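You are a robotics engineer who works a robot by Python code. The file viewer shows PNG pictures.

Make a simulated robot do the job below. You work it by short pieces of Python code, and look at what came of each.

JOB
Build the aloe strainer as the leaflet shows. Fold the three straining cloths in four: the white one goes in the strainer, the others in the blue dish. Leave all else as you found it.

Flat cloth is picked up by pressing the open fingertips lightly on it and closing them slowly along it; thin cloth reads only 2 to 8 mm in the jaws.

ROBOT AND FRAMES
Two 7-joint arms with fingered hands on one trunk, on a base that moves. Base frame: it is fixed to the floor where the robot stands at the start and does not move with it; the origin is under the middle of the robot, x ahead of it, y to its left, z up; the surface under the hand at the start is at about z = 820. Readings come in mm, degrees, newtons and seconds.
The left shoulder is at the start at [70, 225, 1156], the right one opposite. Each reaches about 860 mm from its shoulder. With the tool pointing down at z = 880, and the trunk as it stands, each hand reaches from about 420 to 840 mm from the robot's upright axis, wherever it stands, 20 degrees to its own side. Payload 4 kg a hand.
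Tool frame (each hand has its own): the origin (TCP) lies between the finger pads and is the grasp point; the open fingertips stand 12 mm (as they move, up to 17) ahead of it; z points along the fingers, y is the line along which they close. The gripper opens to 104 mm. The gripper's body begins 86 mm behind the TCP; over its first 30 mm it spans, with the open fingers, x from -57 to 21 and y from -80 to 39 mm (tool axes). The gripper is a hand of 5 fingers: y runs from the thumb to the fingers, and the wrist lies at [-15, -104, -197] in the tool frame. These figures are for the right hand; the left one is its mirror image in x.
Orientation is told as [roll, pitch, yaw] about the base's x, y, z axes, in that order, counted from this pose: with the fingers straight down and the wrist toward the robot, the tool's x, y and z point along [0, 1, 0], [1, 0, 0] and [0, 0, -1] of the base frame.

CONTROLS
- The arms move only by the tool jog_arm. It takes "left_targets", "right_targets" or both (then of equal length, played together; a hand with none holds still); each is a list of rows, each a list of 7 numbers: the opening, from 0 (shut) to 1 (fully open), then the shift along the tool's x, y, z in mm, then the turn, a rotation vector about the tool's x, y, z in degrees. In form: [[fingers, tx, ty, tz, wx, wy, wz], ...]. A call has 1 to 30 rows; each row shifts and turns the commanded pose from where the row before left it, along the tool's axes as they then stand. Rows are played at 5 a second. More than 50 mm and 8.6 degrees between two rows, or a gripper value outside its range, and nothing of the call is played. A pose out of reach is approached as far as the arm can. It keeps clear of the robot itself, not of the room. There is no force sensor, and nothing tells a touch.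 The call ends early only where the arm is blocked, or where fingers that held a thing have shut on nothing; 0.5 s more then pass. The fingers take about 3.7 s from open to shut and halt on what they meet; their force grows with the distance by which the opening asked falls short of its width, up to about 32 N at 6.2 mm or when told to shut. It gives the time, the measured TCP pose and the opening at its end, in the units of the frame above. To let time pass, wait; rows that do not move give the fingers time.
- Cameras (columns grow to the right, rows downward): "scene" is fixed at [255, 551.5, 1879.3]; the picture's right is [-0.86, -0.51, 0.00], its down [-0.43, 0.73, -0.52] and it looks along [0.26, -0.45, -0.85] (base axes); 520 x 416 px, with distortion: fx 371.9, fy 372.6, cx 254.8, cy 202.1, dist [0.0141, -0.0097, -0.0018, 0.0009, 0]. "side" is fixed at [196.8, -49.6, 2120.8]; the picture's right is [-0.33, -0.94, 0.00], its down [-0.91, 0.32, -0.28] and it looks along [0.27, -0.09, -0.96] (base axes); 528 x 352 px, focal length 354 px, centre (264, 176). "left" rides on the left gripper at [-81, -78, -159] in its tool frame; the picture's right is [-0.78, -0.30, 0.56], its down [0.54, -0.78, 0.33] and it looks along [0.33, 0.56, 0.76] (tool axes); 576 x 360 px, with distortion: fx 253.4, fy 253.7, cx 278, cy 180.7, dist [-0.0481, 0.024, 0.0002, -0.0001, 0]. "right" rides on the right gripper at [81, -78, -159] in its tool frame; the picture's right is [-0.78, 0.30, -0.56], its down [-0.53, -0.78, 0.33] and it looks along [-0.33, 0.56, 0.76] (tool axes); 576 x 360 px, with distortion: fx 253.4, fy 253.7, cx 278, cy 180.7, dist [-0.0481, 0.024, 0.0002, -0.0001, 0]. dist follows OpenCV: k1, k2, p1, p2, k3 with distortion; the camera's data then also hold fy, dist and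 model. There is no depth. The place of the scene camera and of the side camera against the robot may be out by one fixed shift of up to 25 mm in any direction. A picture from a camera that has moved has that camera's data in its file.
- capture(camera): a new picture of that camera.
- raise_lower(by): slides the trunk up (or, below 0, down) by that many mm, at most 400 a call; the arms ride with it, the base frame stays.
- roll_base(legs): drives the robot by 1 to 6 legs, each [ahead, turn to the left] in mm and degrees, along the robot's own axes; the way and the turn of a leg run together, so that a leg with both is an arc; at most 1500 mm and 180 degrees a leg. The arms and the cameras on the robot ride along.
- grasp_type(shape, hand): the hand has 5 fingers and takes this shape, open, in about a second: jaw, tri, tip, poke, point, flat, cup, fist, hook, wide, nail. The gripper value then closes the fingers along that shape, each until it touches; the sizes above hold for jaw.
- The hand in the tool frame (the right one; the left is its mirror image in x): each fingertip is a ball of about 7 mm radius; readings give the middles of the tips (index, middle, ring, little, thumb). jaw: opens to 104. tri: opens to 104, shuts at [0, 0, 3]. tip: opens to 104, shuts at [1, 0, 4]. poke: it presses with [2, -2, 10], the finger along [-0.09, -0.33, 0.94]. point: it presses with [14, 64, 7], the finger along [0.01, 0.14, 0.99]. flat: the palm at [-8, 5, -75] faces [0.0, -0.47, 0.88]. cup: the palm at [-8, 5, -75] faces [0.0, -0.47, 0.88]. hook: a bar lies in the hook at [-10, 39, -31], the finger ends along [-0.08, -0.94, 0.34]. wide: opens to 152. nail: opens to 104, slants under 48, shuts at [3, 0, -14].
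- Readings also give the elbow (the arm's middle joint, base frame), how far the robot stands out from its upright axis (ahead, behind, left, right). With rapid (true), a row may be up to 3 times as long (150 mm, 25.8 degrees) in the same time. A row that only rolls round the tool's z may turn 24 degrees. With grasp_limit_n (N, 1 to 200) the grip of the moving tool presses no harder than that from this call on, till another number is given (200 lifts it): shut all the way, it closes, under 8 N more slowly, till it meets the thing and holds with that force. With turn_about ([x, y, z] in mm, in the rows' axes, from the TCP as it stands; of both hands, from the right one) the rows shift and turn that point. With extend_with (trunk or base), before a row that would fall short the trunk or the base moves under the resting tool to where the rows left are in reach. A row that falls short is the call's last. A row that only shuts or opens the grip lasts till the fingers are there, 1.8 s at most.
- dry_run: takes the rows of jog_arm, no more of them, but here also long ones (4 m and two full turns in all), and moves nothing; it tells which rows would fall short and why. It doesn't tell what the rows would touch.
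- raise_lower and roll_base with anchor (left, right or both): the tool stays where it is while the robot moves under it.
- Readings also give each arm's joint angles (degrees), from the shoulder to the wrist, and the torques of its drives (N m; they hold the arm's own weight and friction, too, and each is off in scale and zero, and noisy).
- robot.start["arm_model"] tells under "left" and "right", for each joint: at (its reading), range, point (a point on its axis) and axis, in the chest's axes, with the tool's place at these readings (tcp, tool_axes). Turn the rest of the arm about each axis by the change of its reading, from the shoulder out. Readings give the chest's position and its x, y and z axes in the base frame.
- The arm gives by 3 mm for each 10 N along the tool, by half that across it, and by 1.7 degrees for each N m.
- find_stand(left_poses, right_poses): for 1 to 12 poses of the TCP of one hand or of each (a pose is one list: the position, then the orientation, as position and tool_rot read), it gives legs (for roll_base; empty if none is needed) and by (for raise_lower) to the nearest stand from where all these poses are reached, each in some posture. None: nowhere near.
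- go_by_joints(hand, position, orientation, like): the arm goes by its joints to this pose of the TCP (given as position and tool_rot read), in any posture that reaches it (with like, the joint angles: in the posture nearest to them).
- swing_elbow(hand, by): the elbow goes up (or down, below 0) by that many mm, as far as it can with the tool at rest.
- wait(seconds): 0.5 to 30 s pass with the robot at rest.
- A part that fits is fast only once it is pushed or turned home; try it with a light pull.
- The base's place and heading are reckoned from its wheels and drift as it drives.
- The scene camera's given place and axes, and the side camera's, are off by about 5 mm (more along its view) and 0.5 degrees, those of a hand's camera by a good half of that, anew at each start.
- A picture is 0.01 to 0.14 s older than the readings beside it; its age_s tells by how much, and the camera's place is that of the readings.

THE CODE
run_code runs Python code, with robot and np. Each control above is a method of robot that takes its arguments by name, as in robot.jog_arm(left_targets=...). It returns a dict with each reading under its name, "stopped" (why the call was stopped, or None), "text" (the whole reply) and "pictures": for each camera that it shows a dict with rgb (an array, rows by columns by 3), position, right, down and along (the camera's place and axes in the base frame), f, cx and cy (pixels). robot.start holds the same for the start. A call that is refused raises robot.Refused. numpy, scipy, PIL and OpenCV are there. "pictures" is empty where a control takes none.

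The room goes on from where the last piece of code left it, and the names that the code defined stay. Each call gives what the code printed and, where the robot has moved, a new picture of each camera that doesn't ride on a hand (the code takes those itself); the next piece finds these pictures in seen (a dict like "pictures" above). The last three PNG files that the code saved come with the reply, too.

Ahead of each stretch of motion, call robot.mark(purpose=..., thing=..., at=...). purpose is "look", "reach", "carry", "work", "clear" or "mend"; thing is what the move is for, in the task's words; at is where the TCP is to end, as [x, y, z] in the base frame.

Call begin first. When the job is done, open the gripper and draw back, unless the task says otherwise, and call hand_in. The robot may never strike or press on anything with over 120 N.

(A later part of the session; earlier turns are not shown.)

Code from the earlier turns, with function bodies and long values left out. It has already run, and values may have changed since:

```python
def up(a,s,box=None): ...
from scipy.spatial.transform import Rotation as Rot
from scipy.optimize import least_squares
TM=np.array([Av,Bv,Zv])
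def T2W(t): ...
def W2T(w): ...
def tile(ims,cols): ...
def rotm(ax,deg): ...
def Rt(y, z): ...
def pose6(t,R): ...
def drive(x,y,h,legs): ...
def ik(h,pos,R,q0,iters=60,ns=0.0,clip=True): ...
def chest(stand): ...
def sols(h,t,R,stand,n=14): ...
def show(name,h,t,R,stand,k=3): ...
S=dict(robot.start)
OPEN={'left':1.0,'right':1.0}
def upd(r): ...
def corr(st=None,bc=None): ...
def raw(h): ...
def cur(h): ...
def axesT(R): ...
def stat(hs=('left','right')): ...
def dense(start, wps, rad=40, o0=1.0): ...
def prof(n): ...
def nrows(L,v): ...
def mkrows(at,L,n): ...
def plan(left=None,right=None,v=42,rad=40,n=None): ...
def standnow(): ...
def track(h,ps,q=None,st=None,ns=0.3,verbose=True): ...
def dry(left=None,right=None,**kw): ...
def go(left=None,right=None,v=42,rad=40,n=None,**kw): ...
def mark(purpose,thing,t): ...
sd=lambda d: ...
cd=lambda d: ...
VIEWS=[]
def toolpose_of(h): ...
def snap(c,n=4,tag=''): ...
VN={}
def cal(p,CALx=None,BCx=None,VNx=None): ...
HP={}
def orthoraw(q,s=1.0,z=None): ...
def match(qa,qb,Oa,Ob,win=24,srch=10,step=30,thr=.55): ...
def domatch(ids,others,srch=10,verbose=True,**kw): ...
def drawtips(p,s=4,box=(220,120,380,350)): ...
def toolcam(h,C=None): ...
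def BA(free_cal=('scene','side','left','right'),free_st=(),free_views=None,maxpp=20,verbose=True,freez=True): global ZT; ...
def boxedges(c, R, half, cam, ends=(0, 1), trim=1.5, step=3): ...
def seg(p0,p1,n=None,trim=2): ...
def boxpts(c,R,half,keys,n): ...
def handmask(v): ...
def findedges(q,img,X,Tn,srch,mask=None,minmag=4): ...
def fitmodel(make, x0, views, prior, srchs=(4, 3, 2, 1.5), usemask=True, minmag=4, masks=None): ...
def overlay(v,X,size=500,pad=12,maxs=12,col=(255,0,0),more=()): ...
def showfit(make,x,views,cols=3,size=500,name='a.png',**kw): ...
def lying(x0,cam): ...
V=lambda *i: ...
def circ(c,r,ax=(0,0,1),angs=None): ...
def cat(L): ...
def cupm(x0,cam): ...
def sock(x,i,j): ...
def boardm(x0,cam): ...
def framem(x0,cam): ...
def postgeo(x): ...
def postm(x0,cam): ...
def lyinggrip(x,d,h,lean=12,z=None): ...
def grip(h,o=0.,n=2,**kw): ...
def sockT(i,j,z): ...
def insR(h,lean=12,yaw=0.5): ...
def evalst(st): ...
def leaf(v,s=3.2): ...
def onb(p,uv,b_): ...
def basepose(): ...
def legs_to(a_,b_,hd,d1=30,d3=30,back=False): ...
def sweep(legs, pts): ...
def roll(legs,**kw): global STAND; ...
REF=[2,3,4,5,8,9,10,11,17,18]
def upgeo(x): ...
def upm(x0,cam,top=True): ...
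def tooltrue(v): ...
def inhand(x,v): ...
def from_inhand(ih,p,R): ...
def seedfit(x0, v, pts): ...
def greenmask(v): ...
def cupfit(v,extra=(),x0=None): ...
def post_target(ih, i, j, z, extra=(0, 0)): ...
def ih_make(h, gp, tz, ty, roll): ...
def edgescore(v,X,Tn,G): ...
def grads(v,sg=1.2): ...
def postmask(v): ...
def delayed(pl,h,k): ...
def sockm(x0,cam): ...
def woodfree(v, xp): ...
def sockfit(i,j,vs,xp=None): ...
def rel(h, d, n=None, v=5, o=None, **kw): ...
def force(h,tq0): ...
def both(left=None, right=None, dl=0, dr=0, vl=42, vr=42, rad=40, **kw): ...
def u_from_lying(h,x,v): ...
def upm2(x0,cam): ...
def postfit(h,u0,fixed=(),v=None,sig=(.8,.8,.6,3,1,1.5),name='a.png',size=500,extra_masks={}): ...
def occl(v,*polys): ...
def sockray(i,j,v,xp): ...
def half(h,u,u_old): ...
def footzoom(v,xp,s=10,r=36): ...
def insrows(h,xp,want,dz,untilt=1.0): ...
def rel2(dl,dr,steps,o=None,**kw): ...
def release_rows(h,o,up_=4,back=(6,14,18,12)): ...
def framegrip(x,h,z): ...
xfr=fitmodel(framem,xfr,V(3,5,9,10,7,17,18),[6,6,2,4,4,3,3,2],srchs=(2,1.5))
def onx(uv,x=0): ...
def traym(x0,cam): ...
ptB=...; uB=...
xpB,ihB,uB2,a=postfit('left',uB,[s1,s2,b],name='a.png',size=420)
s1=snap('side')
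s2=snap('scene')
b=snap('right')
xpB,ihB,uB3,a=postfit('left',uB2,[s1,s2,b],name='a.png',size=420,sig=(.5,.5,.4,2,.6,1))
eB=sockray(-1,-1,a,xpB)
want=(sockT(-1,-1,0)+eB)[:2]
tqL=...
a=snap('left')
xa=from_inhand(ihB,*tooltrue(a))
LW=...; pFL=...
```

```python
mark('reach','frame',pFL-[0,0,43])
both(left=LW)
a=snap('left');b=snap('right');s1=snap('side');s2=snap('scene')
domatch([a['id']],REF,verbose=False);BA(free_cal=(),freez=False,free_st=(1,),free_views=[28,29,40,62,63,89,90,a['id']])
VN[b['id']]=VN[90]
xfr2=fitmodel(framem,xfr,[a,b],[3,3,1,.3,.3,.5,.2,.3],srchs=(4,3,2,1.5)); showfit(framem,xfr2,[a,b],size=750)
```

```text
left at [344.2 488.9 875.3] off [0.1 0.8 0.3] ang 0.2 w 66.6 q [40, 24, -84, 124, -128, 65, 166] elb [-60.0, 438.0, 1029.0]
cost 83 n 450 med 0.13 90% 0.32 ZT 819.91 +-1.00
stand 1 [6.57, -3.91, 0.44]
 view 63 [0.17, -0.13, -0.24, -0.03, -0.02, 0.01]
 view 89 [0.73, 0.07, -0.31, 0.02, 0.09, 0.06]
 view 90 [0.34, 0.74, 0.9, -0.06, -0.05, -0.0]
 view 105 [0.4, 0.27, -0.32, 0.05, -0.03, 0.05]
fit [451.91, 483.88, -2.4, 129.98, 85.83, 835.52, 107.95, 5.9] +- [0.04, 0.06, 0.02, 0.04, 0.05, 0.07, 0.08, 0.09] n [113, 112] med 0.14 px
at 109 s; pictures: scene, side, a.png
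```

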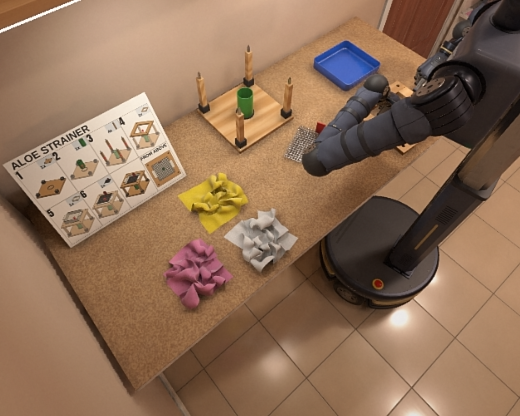

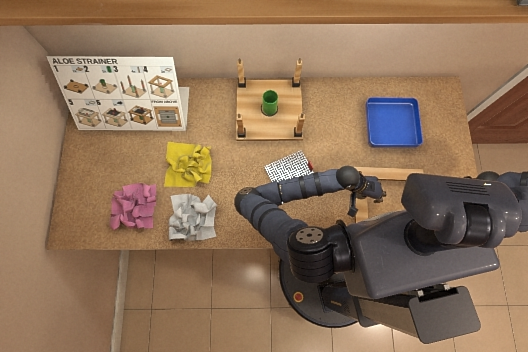

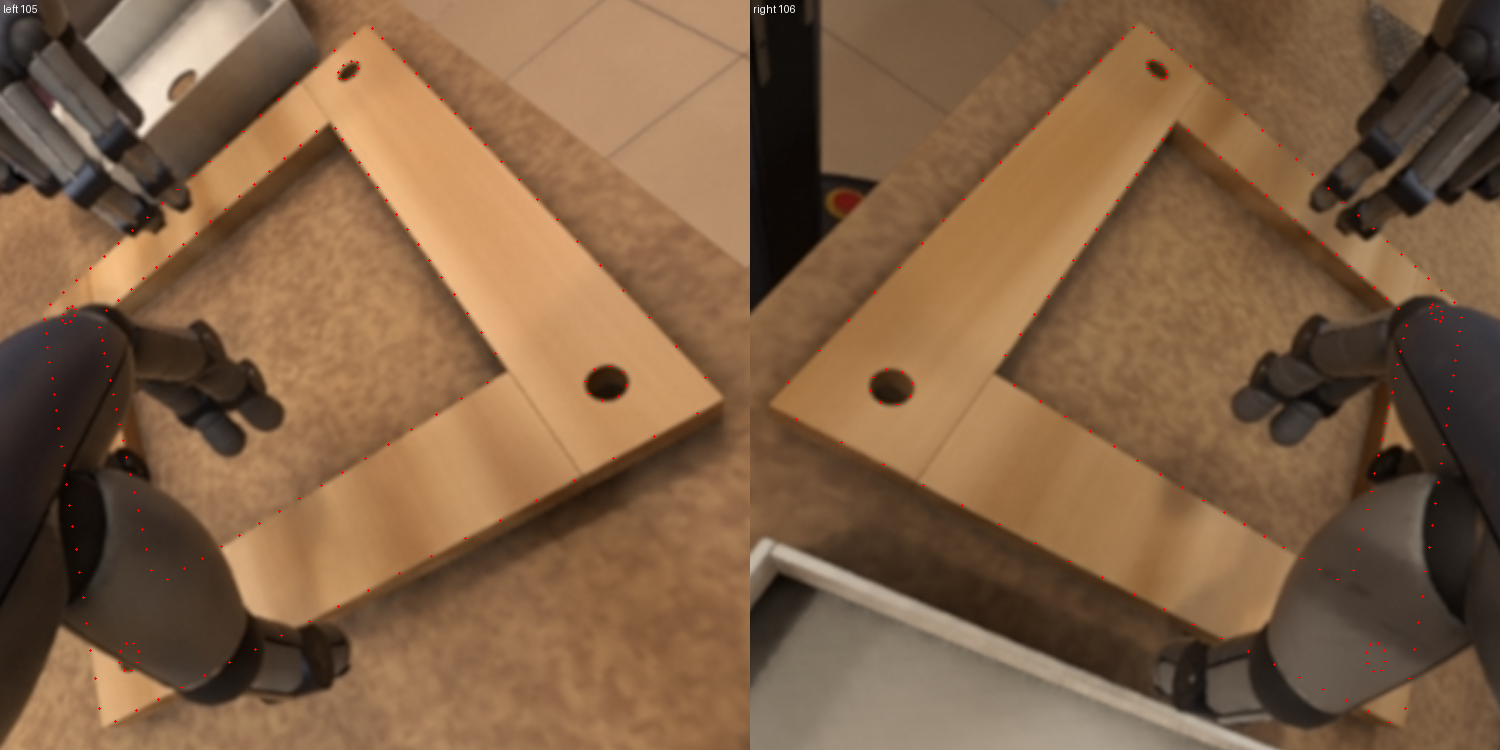

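```python
pL,RL=framegrip(xfr2,'left',832.6); pR,RR=framegrip(xfr2,'right',832.6)
pL=pL+W2T(RL[:,1])*2.5; pR=pR+W2T(RR[:,1])*2.5-W2T(VN[90][:3])*[1,1,0]
print(pL,pR)
mark('reach','frame',pL)
OPEN['right']=.55; OPEN['left']=.6
both(left=[(pL,RL,.58)],right=[(np.r_[pR[:2],874],RR,.55),(pR,RR,.55)],vl=10,vr=10,dl=1,dr=1,rad=3)
a=snap('left');b=snap('right'); VN[b['id']]=VN[90]; VN[a['id']]=VN[105]
xfr3=fitmodel(framem,xfr2,[a,b],[3,3,1,.1,.1,.3,.1,.1],srchs=(4,3,2,1.5)); showfit(framem,xfr3,[a,b],size=750)
```

```text
[346.5 488.3 832.6] [558.1 479.4 832.6]
left at [346.3 488.  832.6] off [-0.2 -0.3  0. ] ang 0.1 w 61.9 q [32, 23, -81, 118, -132, 63, 159] elb [-51.0, 405.0, 1002.0]
right at [557.6 479.5 832.5] off [-0.5  0.1 -0.1] ang 0.1 w 56.9 q [33, 94, -100, 133, 73, -10, -48] elb [859.0, 422.0, 1264.0]
fit [451.64, 483.74, -2.38, 129.91, 85.81, 835.5, 107.91, 5.94] +- [0.04, 0.05, 0.02, 0.04, 0.05, 0.06, 0.08, 0.08] n [107, 108] med 0.17 px
at 112 s; pictures: scene, side, a.png
```

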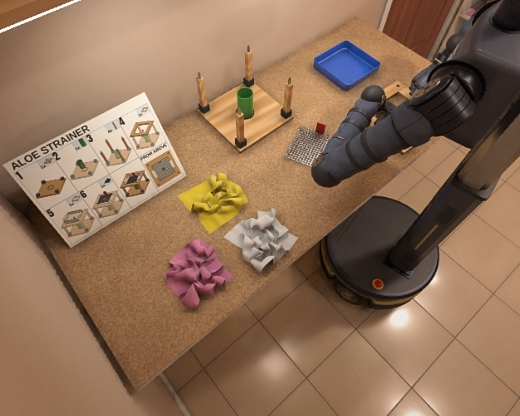

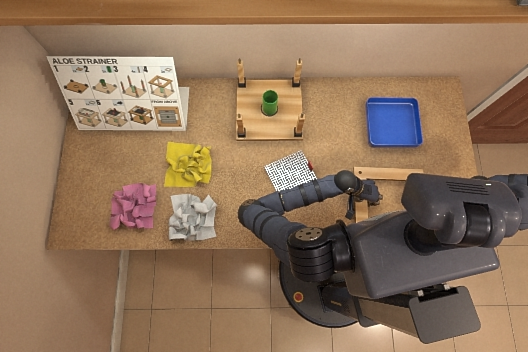

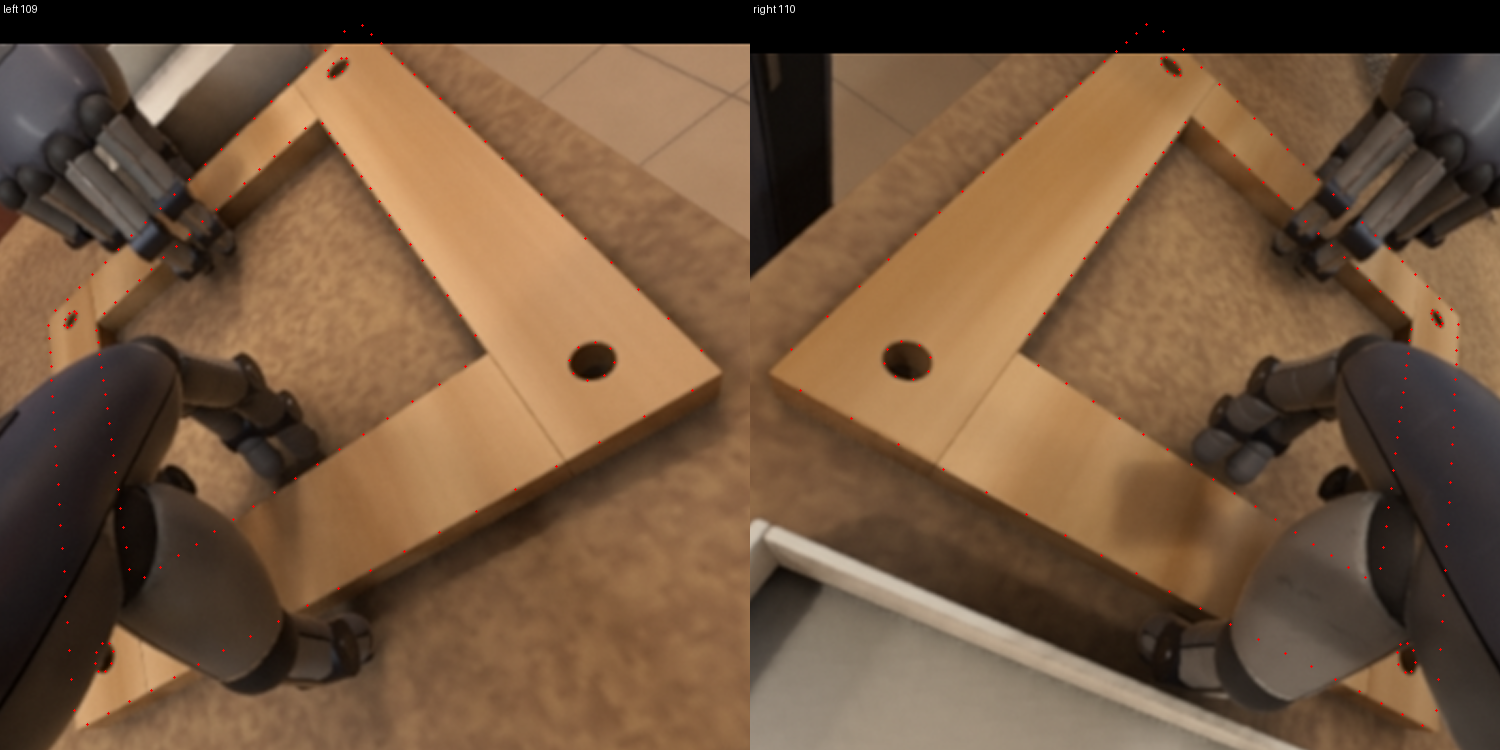

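```python
upd(robot.jog_arm(left_targets=[[0,0,0,0,0,0,0]]*2,right_targets=[[0,0,0,0,0,0,0]]*2,grasp_limit_n=16)); OPEN['left']=OPEN['right']=0
stat(); print([S['left_fingertips'][k] for k in(0,1,4)],[S['right_fingertips'][k] for k in(0,1,4)])
a=snap('left');b=snap('right'); VN[b['id']]=VN[90]; VN[a['id']]=VN[105]
xfr3=fitmodel(framem,xfr3,[a,b],[3,3,1,.1,.1,.3,.1,.1],srchs=(4,3,2,1.5))
def plan2(obj0,wps,v=35,rad=40):
    # both hands ride rigidly with an object; obj=(p,R world)
    at,L=dense(obj0,wps,rad,0); n=nrows(L,v); out={}
    for h in('left','right'):
        p,R=cur(h); lp=obj0[1].T@T2W(p-obj0[0]); lR=obj0[1].T@R
        def ath(u,lp=lp,lR=lR,h=h):
            po,Ro,_=at(u); return po+W2T(Ro@lp),Ro@lR,OPEN[h]
        out[h]=mkrows(ath,L,n)
    return out
def play(pl,dryrun=False,**kw):
    if dryrun:
        r=robot.dry_run(**{h+'_targets':pl[h][0][:30] for h in pl}); print(len(pl[list(pl)[0]][0]),r['text'].split('\n')[0])
        for h in pl: track(h,pl[h][1])
        return 'every row is in reach' in r['text']
    N=len(next(iter(pl.values()))[0])
    for i in range(0,N,30):
        r=upd(robot.jog_arm(**{h+'_targets':pl[h][0][i:i+30] for h in pl},**kw))
        for h in pl: OPEN[h]=pl[h][0][min(i+29,N-1)][0]
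        if r.get('stopped'): break
    for h in pl:
        p,R=cur(h); pt,Rg,_=pl[h][1][-1]
        print(h,'at',p,'off',p-pt,'ang %.1f'%np.degrees(Rot.from_matrix(R@Rg.T).magnitude()),'w',S[h+'_width'],'q',np.round(S[h+'_joint angles']).astype(int).tolist(),'elb',np.round(W2T(S[h+'_elbow'])).tolist())
    return r
Rz=lambda d:rotm([0,0,1],d)
x,y,hd=basepose(); print(W2T([x,y,0]),hd+19.2)
obj0=(np.r_[xfr3[:2],820.],Rz(xfr3[2]))
pc=W2T(np.array([x,y,0])+Rz(hd)@[480,0,0]); pc[2]=1050
FW=[(obj0[0]+[-3,3,25],None),(obj0[0]+[-20,30,80],None),(np.array([345,620,1040]),Rz(7)),(pc,Rz(hd+19.2))]
plF=plan2(obj0,FW); play(plF,True)
def legs3(a_,b_,hd,d1,d3):
    x,y,h=basepose(); g=T2W([a_,b_,0]); hg=hd-19.2
    f=lambda u:[[d1,u[0]],[u[1],0],[d3,hg-h-u[0]]]
    s=least_squares(lambda u:np.array(drive(x,y,h,f(u))[:2])-g[:2],[45,300])
    return [[round(float(v),1) for v in l] for l in f(s.x)]
for d1,d3 in((-150,100),(-200,120),(-120,60)):
    lg=legs3(40,215,0,d1,d3); print(lg)
    sweep(lg,[W2T(np.array([x,y,0])+Rz(hd)@c) for c in ([-50,100,800],[-50,-100,800],[-185,-100,800],[610,130,1050],[610,-130,1050])])
```

```text
left T [345.8 488.  832.6] xyz [[0.045, 0.999, -0.002], [0.999, -0.045, -0.0], [-0.0, -0.002, -1.0]] w 37.1 q [32, 23, -81, 118, -132, 63, 159] elb [-52.0, 404.0, 1002.0]
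right T [557.8 479.7 832.5] xyz [[-0.043, -0.999, 0.0], [-0.999, 0.043, 0.0], [0.0, 0.0, -1.0]] w 37.4 q [33, 94, -100, 133, 72, -10, -48] elb [859.0, 422.0, 1264.0]
t 113.8 chest [120.3, -390.6, 1263.2] base [120.4, -386.9, -7.1]
[[-8.8, 23.6, 3.8], [9.1, 24.9, 3.7], [-0.1, -29.1, 2.9]] [[9.5, 23.4, 4.5], [-8.5, 24.6, 3.8], [-0.8, -28.6, 2.5]]
fit [451.69, 483.74, -2.38, 129.9, 85.79, 835.64, 107.93, 5.95] +- [0.04, 0.05, 0.02, 0.04, 0.05, 0.06, 0.07, 0.08] n [106, 106] med 0.18 px
[327.3 248.4   0. ] 12.543176423229037
15 every row is in reach
left track: max err 0.0 min margin 10 q end [ 70  45 -65 104 -79  74 144] elbow end [-172.  448. 1189.] min elbow z 974
right track: max err 0.0 min margin 1 q end [ 68  44 -62 104  99 -75 -35] elbow end [ 695.  644. 1180.] min elbow z 1174
[[-150.0, 79.4], [332.4, 0.0], [100.0, -91.9]]
  pt 0 min [-60.   45.1 800. ] max [490.  177.9 800. ] end [-60.  164.7 800. ]
  pt 1 min [140.  164.8 800. ] max [483.2 265.4 800. ] end [140.  164.8 800. ]
  pt 2 min [140.1  29.8 800. ] max [618.2 270.  800. ] end [140.1  29.8 800. ]
  pt 3 min [-536.6    1.9 1050. ] max [  67.9  824.7 1050. ] end [ -90.5  824.7 1050. ]
  pt 4 min [-509.6  261.7 1050. ] max [ 321.7  872.1 1050. ] end [ 169.5  824.8 1050. ]
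[[-200.0, 76.4], [355.1, 0.0], [120.0, -88.9]]
  pt 0 min [-60.   26.5 800. ] max [519.1 177.9 800. ] end [-60.  164.8 800. ]
  pt 1 min [140.  164.9 800. ] max [522.8 236.7 800. ] end [140.  164.9 800. ]
  pt 2 min [140.2  29.9 800. ] max [657.8 234.2 800. ] end [140.2  29.9 800. ]
  pt 3 min [-526.7   12.3 1050. ] max [  67.9  824.8 1050. ] end [ -90.4  824.8 1050. ]
  pt 4 min [-491.6  272.3 1050. ] max [ 321.7  872.1 1050. ] end [ 169.6  825.  1050. ]
[[-120.0, 77.9], [335.9, 0.0], [60.0, -90.4]]
  pt 0 min [-60.   68.3 800. ] max [464.9 177.9 800. ] end [-60.  164.7 800. ]
  pt 1 min [127.5 164.8 800. ] max [464.8 279.7 800. ] end [140.  164.8 800. ]
  pt 2 min [140.1  29.8 800. ] max [598.6 280.8 800. ] end [140.1  29.8 800. ]
  pt 3 min [-554.7   42.  1050. ] max [  67.9  824.6 1050. ] end [ -90.5  824.6 1050. ]
  pt 4 min [-532.7  302.  1050. ] max [ 321.7  872.1 1050. ] end [ 169.5  824.8 1050. ]
at 114 s; pictures: scene, side
```

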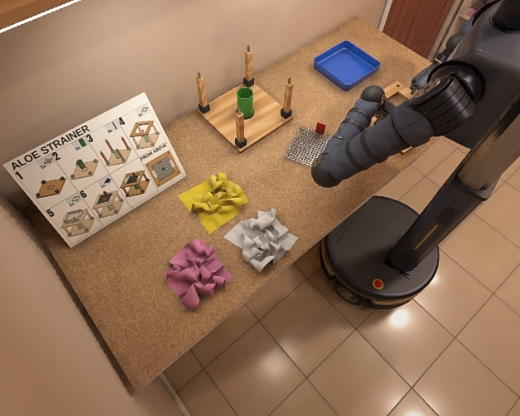

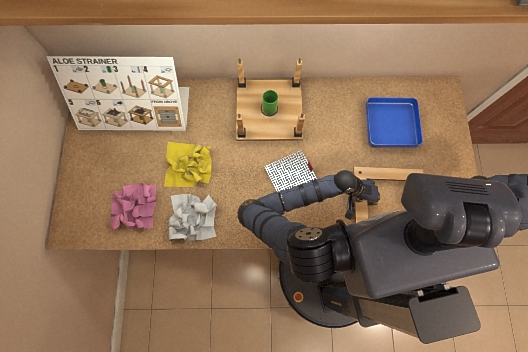

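```python
FW=[(obj0[0]+[-3,4,28],None),(obj0[0]+[-8,70,75],None),(np.array([365,670,1040]),Rz(5)),(pc,Rz(hd+19.2))]
plF=plan2(obj0,FW,v=32)
def frame6(x): return x[:3],rotm([0,1,0],x[3])@rotm([1,0,0],x[4])@rotm([0,0,1],x[5])
def frame6m(x0,cam):
    def f(x):
        c,R=frame6(x);L=[]
        for k in range(4):
            Rk=R@rotm([0,0,1],90*k); o,i=129.95,85.85
            L+=[seg(c+Rk@[-o,-o,0],c+Rk@[o,-o,0],20,8),seg(c+Rk@[-i,-i,0],c+Rk@[i,-i,0],16,8),circ(c+Rk@[108,108,0],5.95,R[:,2],angs=np.arange(0,360,30))]
        return cat(L)
    return f
def obj_in(h,c,R):   # object pose (table coordinates) in a hand
    p,Rt_=cur(h); return Rt_.T@T2W(c-p),Rt_.T@TM.T@R
def obj_from(h,ih):
    p,Rt_=cur(h); c=p+W2T(Rt_@ih[0]); e=Rot.from_matrix(TM@Rt_@ih[1]).as_euler('YXZ',degrees=True); return np.r_[c,e]
ihF={h:obj_in(h,np.r_[xfr3[:2],835.6],Rz(xfr3[2])) for h in('left','right')}
if play(plF,True):
    mark('carry','frame',[-96,858,1001])
    play(plF)
    a=snap('left');b=snap('right')
    x0=(obj_from('left',ihF['left'])+obj_from('right',ihF['right']))/2; print(obj_from('left',ihF['left']),obj_from('right',ihF['right']))
    xf=fitmodel(frame6m,x0,[a,b],[3,3,3,2,2,2],srchs=(4,3,2,1.5)); showfit(frame6m,xf,[a,b],size=700)
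```

```text
17 every row is in reach
left track: max err 0.0 min margin 15 q end [ 75  47 -71 104 -76  70 143] elbow end [-177.  447. 1207.] min elbow z 973
right track: max err 0.0 min margin 7 q end [ 69  44 -62 104  99 -75 -35] elbow end [ 695.  644. 1181.] min elbow z 1175
left at [ 118.3  692.5 1063.2] off [-1.4 -1.3  0.6] ang 0.5 w 36.7 q [58, 40, -47, 105, -87, 84, 145] elb [-150.0, 446.0, 1136.0]
right at [ 325.6  740.  1063.4] off [-1.1 -0.4  0.9] ang 0.3 w 36.7 q [72, 45, -67, 104, 101, -72, -35] elb [700.0, 636.0, 1195.0]
[ 221.5  716.4 1066.8   -0.3    0.2   12.9] [ 222.   716.4 1066.7    0.    -0.3   12.6]
fit [222.65, 715.97, 1066.04, -0.23, -0.72, 12.77] +- [0.04, 0.04, 0.05, 0.03, 0.03, 0.02] n [127, 116] med 0.15 px
at 118 s; pictures: scene, side, a.png
```

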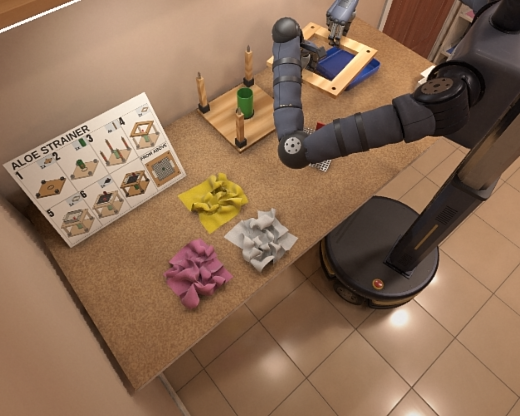

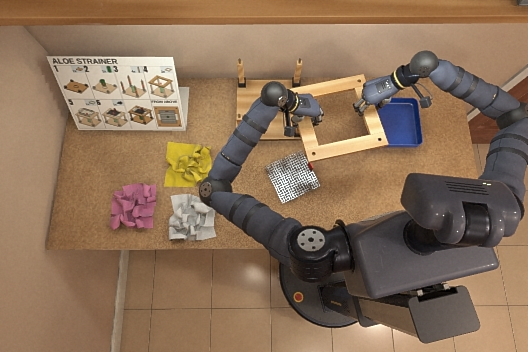

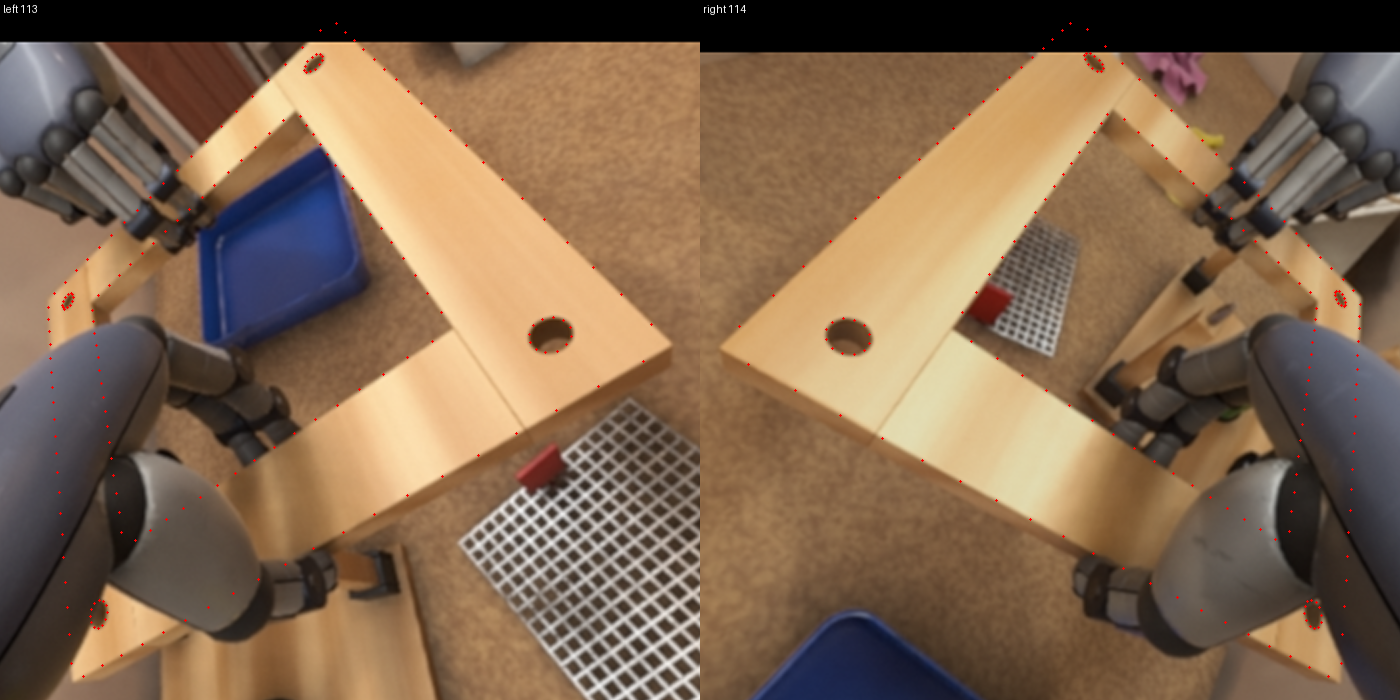

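```python
lg=legs3(40,215,0,-150,100); print(lg)
sweep(lg,[W2T(S['left_elbow']),W2T(S['right_elbow'])])
roll(lg); stat()
a=snap('left');b=snap('right');s1=snap('side');s2=snap('scene')
REF=[2,3,4,5,8,9,10,11,17,18,89,90]
domatch([a['id'],b['id']],REF,srch=25,verbose=True,win=20,step=20)
up(a['rgb'],2).save('a.png');up(b['rgb'],2).save('b.png')
```

```text
[[-150.0, 79.4], [332.4, 0.0], [100.0, -91.9]]
  pt 0 min [-466.4 -280.4 1136. ] max [ 154.2  511.4 1136. ] end [-383.3  511.4 1136. ]
  pt 1 min [-207.5  512.  1195. ] max [ 699.9  723.  1195. ] end [ 487.5  512.  1195. ]
left T [ -80.4  684.5 1063.2] xyz [[-0.022, 1.0, 0.0], [1.0, 0.022, 0.003], [0.003, 0.0, -1.0]] w 36.0 q [58, 40, -47, 105, -88, 84, 145] elb [-392.0, 499.0, 1136.0]
right T [ 131.8  690.2 1063.1] xyz [[0.018, -1.0, -0.002], [-1.0, -0.018, -0.002], [0.002, 0.002, -1.0]] w 36.7 q [73, 45, -68, 104, 102, -71, -35] elb [481.0, 516.0, 1199.0]
t 127.2 chest [180.0, -102.4, 1262.5] base [182.4, -103.9, -18.4]
115 2 61 ncc 0.95 d [-1.7  3.6] sd [0.1 0.1]
115 3 33 ncc 0.92 d [-2.2  2.6] sd [0.1 0.1]
115 4 63 ncc 0.94 d [-1.7  3.6] sd [0.1 0.1]
115 5 124 ncc 0.92 d [-2.1  2.6] sd [0.4 0.6]
115 9 63 ncc 0.91 d [-2.1  2.8] sd [0.4 0.4]
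115 10 129 ncc 0.85 d [-2.1  2.9] sd [0.5 0.6]
115 11 79 ncc 0.87 d [-1.7  3.5] sd [0.2 0.4]
115 17 139 ncc 0.85 d [-2.2  2.8] sd [0.5 0.6]
115 18 75 ncc 0.87 d [-1.7  3.5] sd [0.2 0.3]
115 89 76 ncc 0.95 d [-1.9  2.8] sd [0.3 0.2]
115 90 17 ncc 0.92 d [-2.2  2.6] sd [3.4 1.8]
116 2 37 ncc 0.90 d [-1.7  4.1] sd [0.1 0.2]
116 3 23 ncc 0.95 d [-1.8  3.4] sd [0.  0.1]
116 4 43 ncc 0.91 d [-1.7  4.1] sd [0.2 0.3]
116 5 55 ncc 0.93 d [-1.7  4. ] sd [0.1 0.4]
116 9 22 ncc 0.91 d [-1.6  3.5] sd [0.2 0.2]
116 10 78 ncc 0.85 d [-1.6  3.8] sd [0.2 0.4]
116 11 65 ncc 0.88 d [-1.5  3.9] sd [0.2 0.3]
116 17 69 ncc 0.84 d [-1.7  3.9] sd [0.3 0.4]
116 18 63 ncc 0.88 d [-1.5  3.9] sd [0.2 0.3]
116 89 21 ncc 0.92 d [-1.4  3.6] sd [0.1 0.2]
at 127 s; pictures: scene, side, a.png, b.png
```

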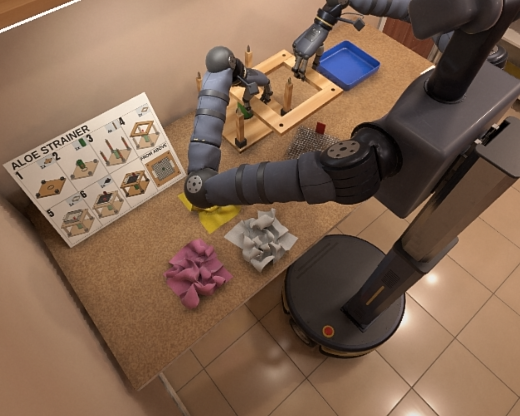

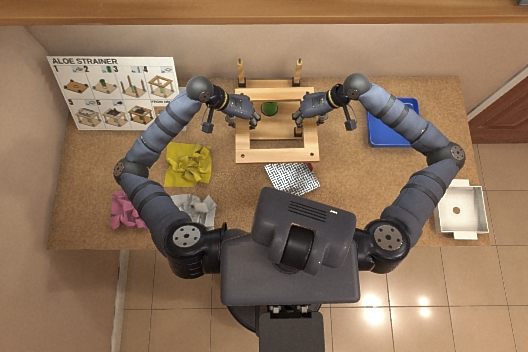

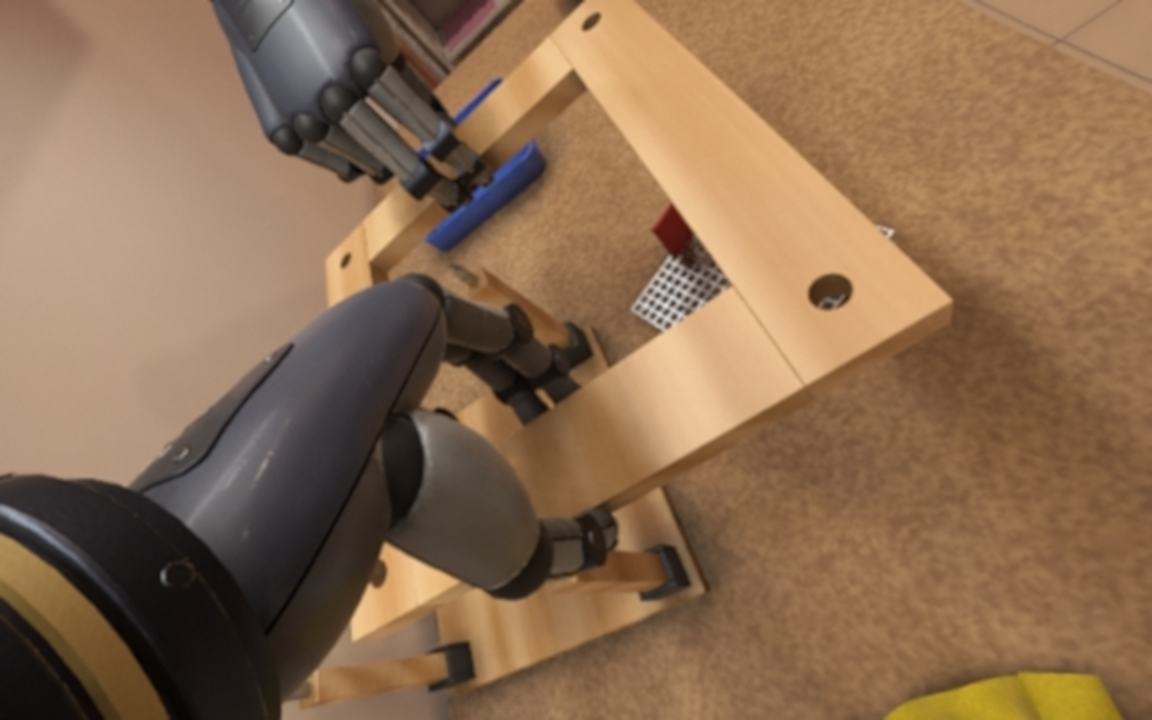

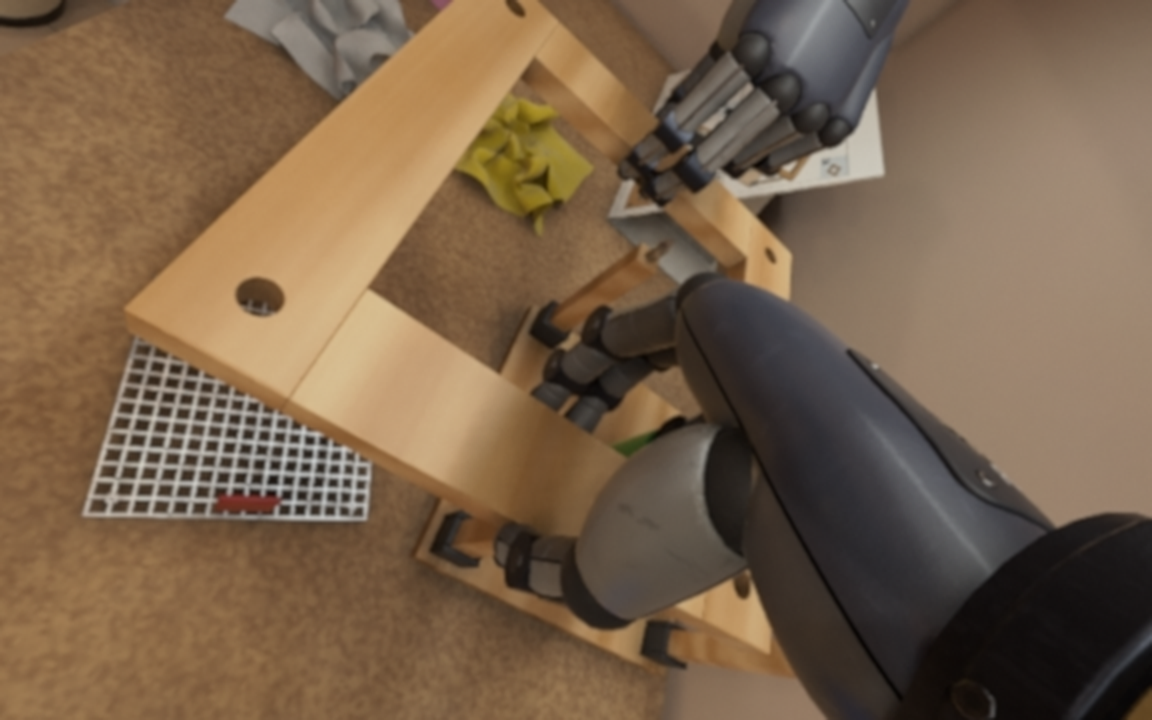

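```python
BA(free_cal=(),freez=False,free_st=(2,),free_views=[115,116]); stat()
POSTS={}
vs=V(107,108,111,112,90,115,116,117,118)
print([(v['id'],v['cam']) for v in vs])
for i in(-1,1):
    for j in(-1,1):
        x0=np.r_[sockT(i,j,838.5),0,0,.5]
        def mk(x0_,cam):
            f=upm2(x0_,cam)
            def g(x):
                X,Tn=f(x,9.7); k=f(x0_,9.7)[0][:,2]>870; return X[k],Tn[k]
            return g
        vv=V(107,108,111,112)+([VIEWS[90]] if (i,j)!=(-1,-1) else [])
        POSTS[i,j]=fitmodel(mk,x0,vv,[.5,.5,.5,1.5,1.5,1.5],srchs=(3,2,1.5))
        x=POSTS[i,j]; print((i,j),'top',x[:3]+upgeo(x)[1][:,2]*150,'socket',sockT(i,j,0)[:2])
ims=[]
for v in V(111,112,115,116):
    X=np.vstack([np.vstack([upm2(x,W2T(cal(v)['position']))(x)[0][::2],x[:3]+upgeo(x)[1][:,2]*177]) for x in POSTS.values()]); ims.append(overlay(v,X,750))
tile(ims,2).save('a.png')
x0=(obj_from('left',ihF['left'])+obj_from('right',ihF['right']))/2
xf=fitmodel(frame6m,x0,[a,b],[3,3,3,2,2,2],srchs=(4,3,2,1.5)); xf_fixed=fitmodel(frame6m,xf,[s1,s2],[3,3,3,2,2,2],srchs=(3,2,1.5))
```

```text
cost 230 n 417 med 0.23 90% 0.46 ZT 819.91 +-1.00
stand 2 [8.62, -2.68, 0.3]
 view 115 [0.63, -0.25, 0.14, 0.14, 0.14, 0.02]
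 view 116 [-0.62, 0.25, -0.38, 0.03, -0.13, 0.08]
left T [ -81.3  688.5 1063.2] xyz [[-0.019, 1.0, 0.0], [1.0, 0.019, 0.003], [0.003, 0.0, -1.0]] w 36.0 q [58, 40, -47, 105, -88, 84, 145] elb [-392.0, 499.0, 1136.0]
right T [ 130.9  693.7 1063.1] xyz [[0.016, -1.0, -0.002], [-1.0, -0.016, -0.002], [0.002, 0.002, -1.0]] w 36.7 q [73, 45, -68, 104, 102, -71, -35] elb [481.0, 516.0, 1199.0]
t 127.2 chest [180.0, -102.4, 1262.5] base [182.4, -103.9, -18.4]
[(107, 'side'), (108, 'scene'), (111, 'left'), (112, 'right'), (90, 'right'), (115, 'left'), (116, 'right'), (117, 'side'), (118, 'scene')]
fit [-98.78, 750.4, 837.45, 0.27, -0.02, -0.09] +- [0.64, 0.41, 0.71, 0.31, 0.29, 1.01] n [72, 65, 0, 27] med 0.22 px
(-1, -1) top [-98.1 750.3 987.4] socket [-98.  750.5]
fit [-99.82, 966.49, 838.22, -0.12, -0.19, 2.52] +- [0.33, 0.43, 0.13, 0.19, 0.23, 1.0] n [64, 74, 0, 53, 54] med 0.18 px
(-1, 1) top [-100.1  966.   988.2] socket [-99.9 966.4]
fit [117.99, 752.35, 836.66, 0.07, -0.18, -1.98] +- [0.32, 0.26, 0.07, 0.18, 0.14, 0.47] n [72, 76, 0, 65, 65] med 0.13 px
(1, -1) top [118.2 751.9 986.7] socket [117.8 752.4]
fit [115.36, 968.7, 837.98, 0.44, -0.47, 0.68] +- [0.35, 0.43, 0.27, 0.19, 0.24, 0.76] n [76, 79, 0, 51, 80] med 0.17 px
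(1, 1) top [116.5 967.5 988. ] socket [116.  968.3]
fit [25.26, 690.36, 1065.67, 0.09, -0.9, 1.49] +- [0.04, 0.04, 0.05, 0.03, 0.04, 0.02] n [121, 111] med 0.20 px
fit [25.47, 689.89, 1065.78, 0.05, -0.88, 1.62] +- [0.25, 0.24, 0.36, 0.12, 0.09, 0.08] n [130, 130] med 0.13 px
at 127 s; pictures: a.png
```

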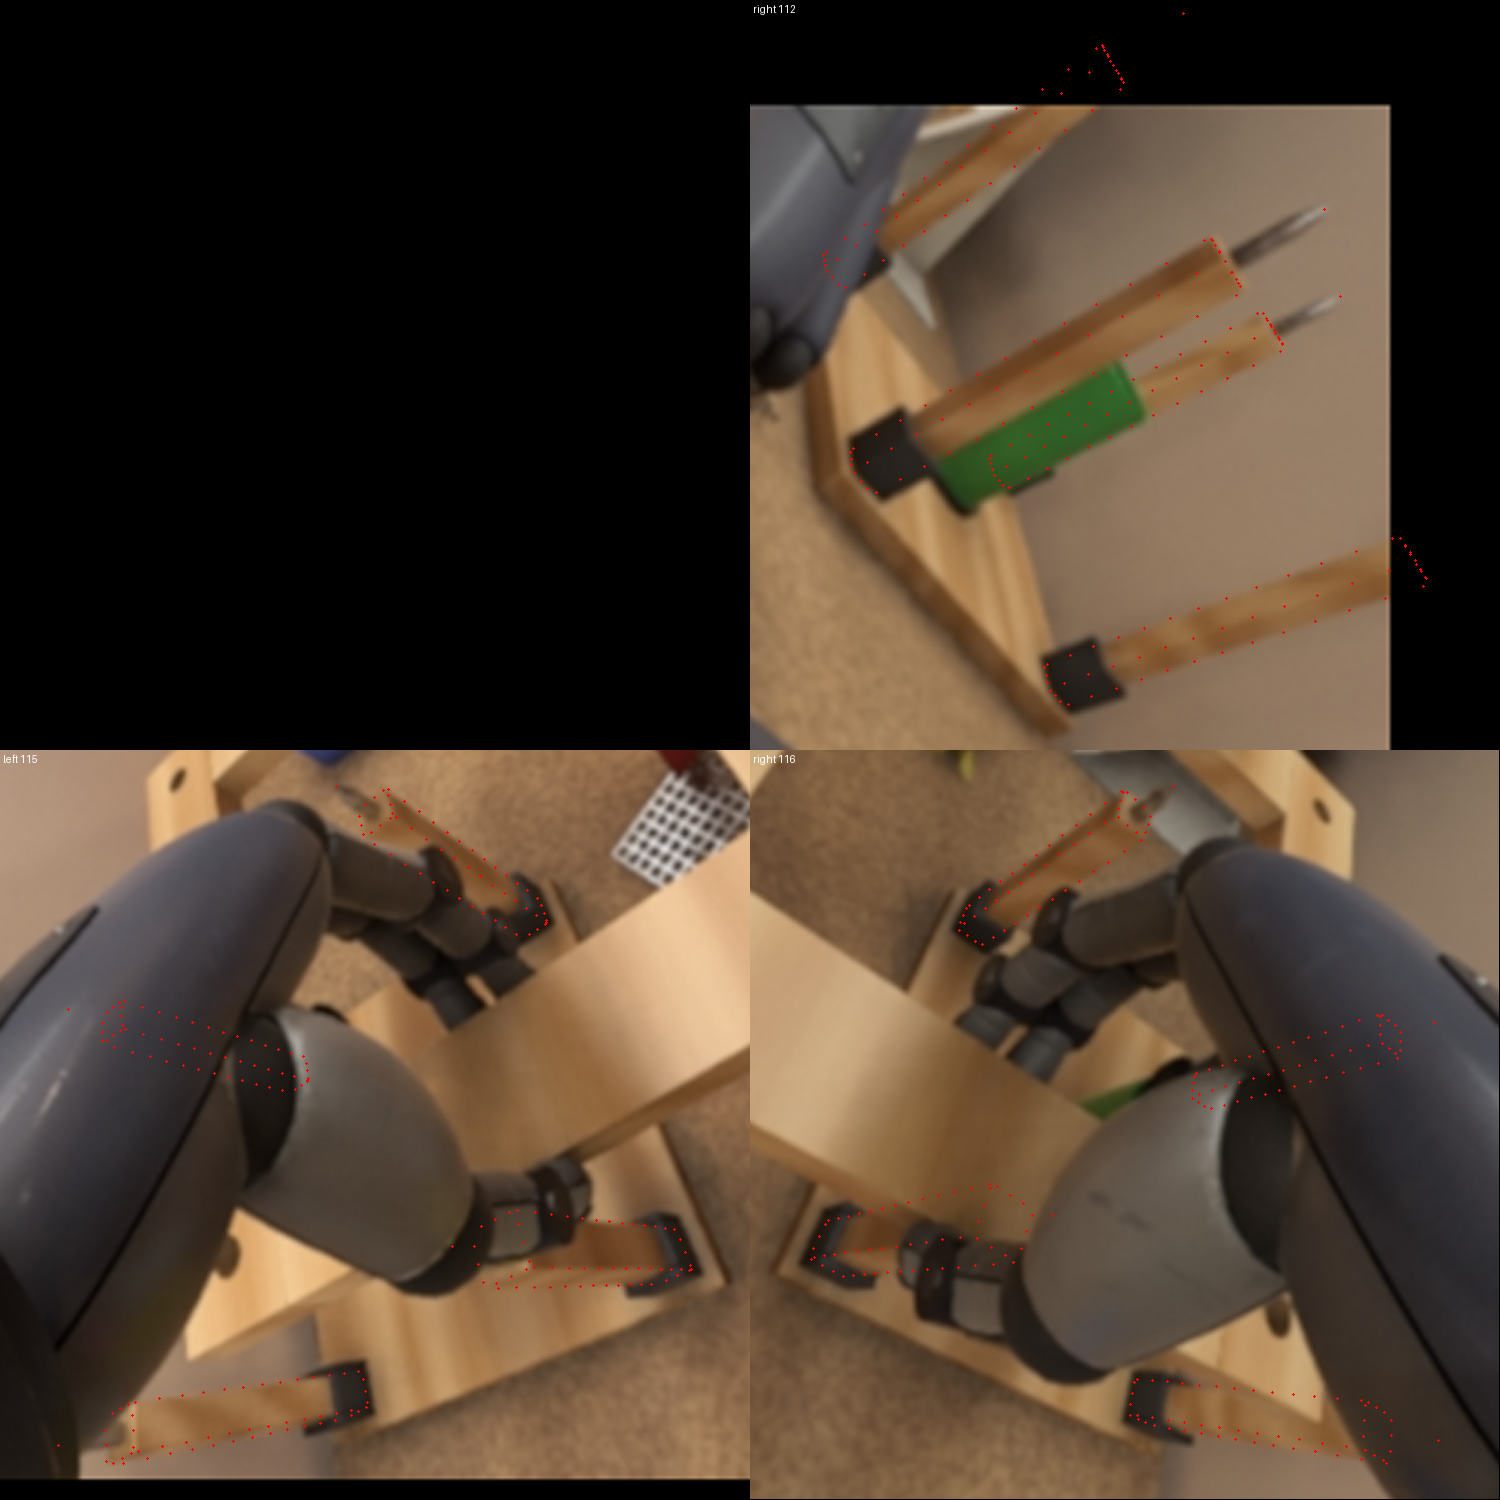

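```python
xf=(xf+xf_fixed)/2
def W_of(Rtab): return TM.T@Rtab@TM
c,R=frame6(xf); obj0=(c,W_of(R))
ctr=np.array([9.1,858.9])
plF=plan2(obj0,[(np.r_[ctr+[0,-12],1052],Rz(.45)),(np.r_[ctr,1036.5],Rz(.45))],v=36,rad=25)
ihF={h:obj_in(h,c,R) for h in('left','right')}
if play(plF,True):
    play(plF)
    a=snap('left');b=snap('right');s1=snap('side');s2=snap('scene')
    domatch([a['id'],b['id']],REF,verbose=False,win=20,step=20); BA(free_cal=(),freez=False,free_st=(),free_views=[a['id'],b['id']])
    x0=(obj_from('left',ihF['left'])+obj_from('right',ihF['right']))/2; print(x0)
    xf=fitmodel(frame6m,x0,[a,b],[3,3,3,2,2,2],srchs=(4,3,2,1.5)); xf_fixed=fitmodel(frame6m,xf,[s1,s2],[3,3,3,2,2,2],srchs=(3,2,1.5))
    PX=np.vstack([np.vstack([boxpts(*upgeo(x),[((2,i,j),(0,1)) for i in(-1,1) for j in(-1,1)],(3,3,12))[0],x[:3]+upgeo(x)[1][:,2]*177]) for x in POSTS.values()])
    tile([overlay(v,frame6m(xf,0)(xf)[0],750,more=[PX]) for v in (a,b,s1,s2)],2).save('a.png')
```

```text
7 every row is in reach
left track: max err 0.0 min margin 29 q end [ 80  24 -74  52 -71  78 112] elbow end [-313.  581. 1215.] min elbow z 1154
right track: max err 0.0 min margin 38 q end [ 77  21 -68  54 102 -77 -61] elbow end [ 359.  596. 1202.] min elbow z 1198
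left at [ -97.1  859.9 1034.5] off [0.5 0.5 0.7] ang 0.1 w 36.0 q [72, 20, -52, 52, -90, 87, 113] elb [-293.0, 573.0, 1176.0]
right at [ 114.8  860.  1034.5] off [ 0.1 -0.5  0.4] ang 0.0 w 36.4 q [78, 22, -69, 55, 102, -77, -61] elb [363.0, 585.0, 1203.0]
cost 104 n 347 med 0.19 90% 0.43 ZT 819.91 +-1.00
 view 119 [1.51, 0.31, -0.69, 0.09, 0.21, 0.08]
 view 120 [-0.07, 1.03, 0.07, -0.04, -0.11, 0.1]
[   9.4  858.9 1037.     0.     0.     0.5]
fit [8.31, 859.31, 1036.83, -0.01, -0.01, -0.02] +- [0.06, 0.05, 0.06, 0.03, 0.04, 0.03] n [118, 117] med 0.24 px
fit [8.81, 858.63, 1036.88, -0.06, 0.09, 0.11] +- [0.24, 0.31, 0.37, 0.13, 0.09, 0.12] n [117, 121] med 0.11 px
at 130 s; pictures: scene, side, a.png
```

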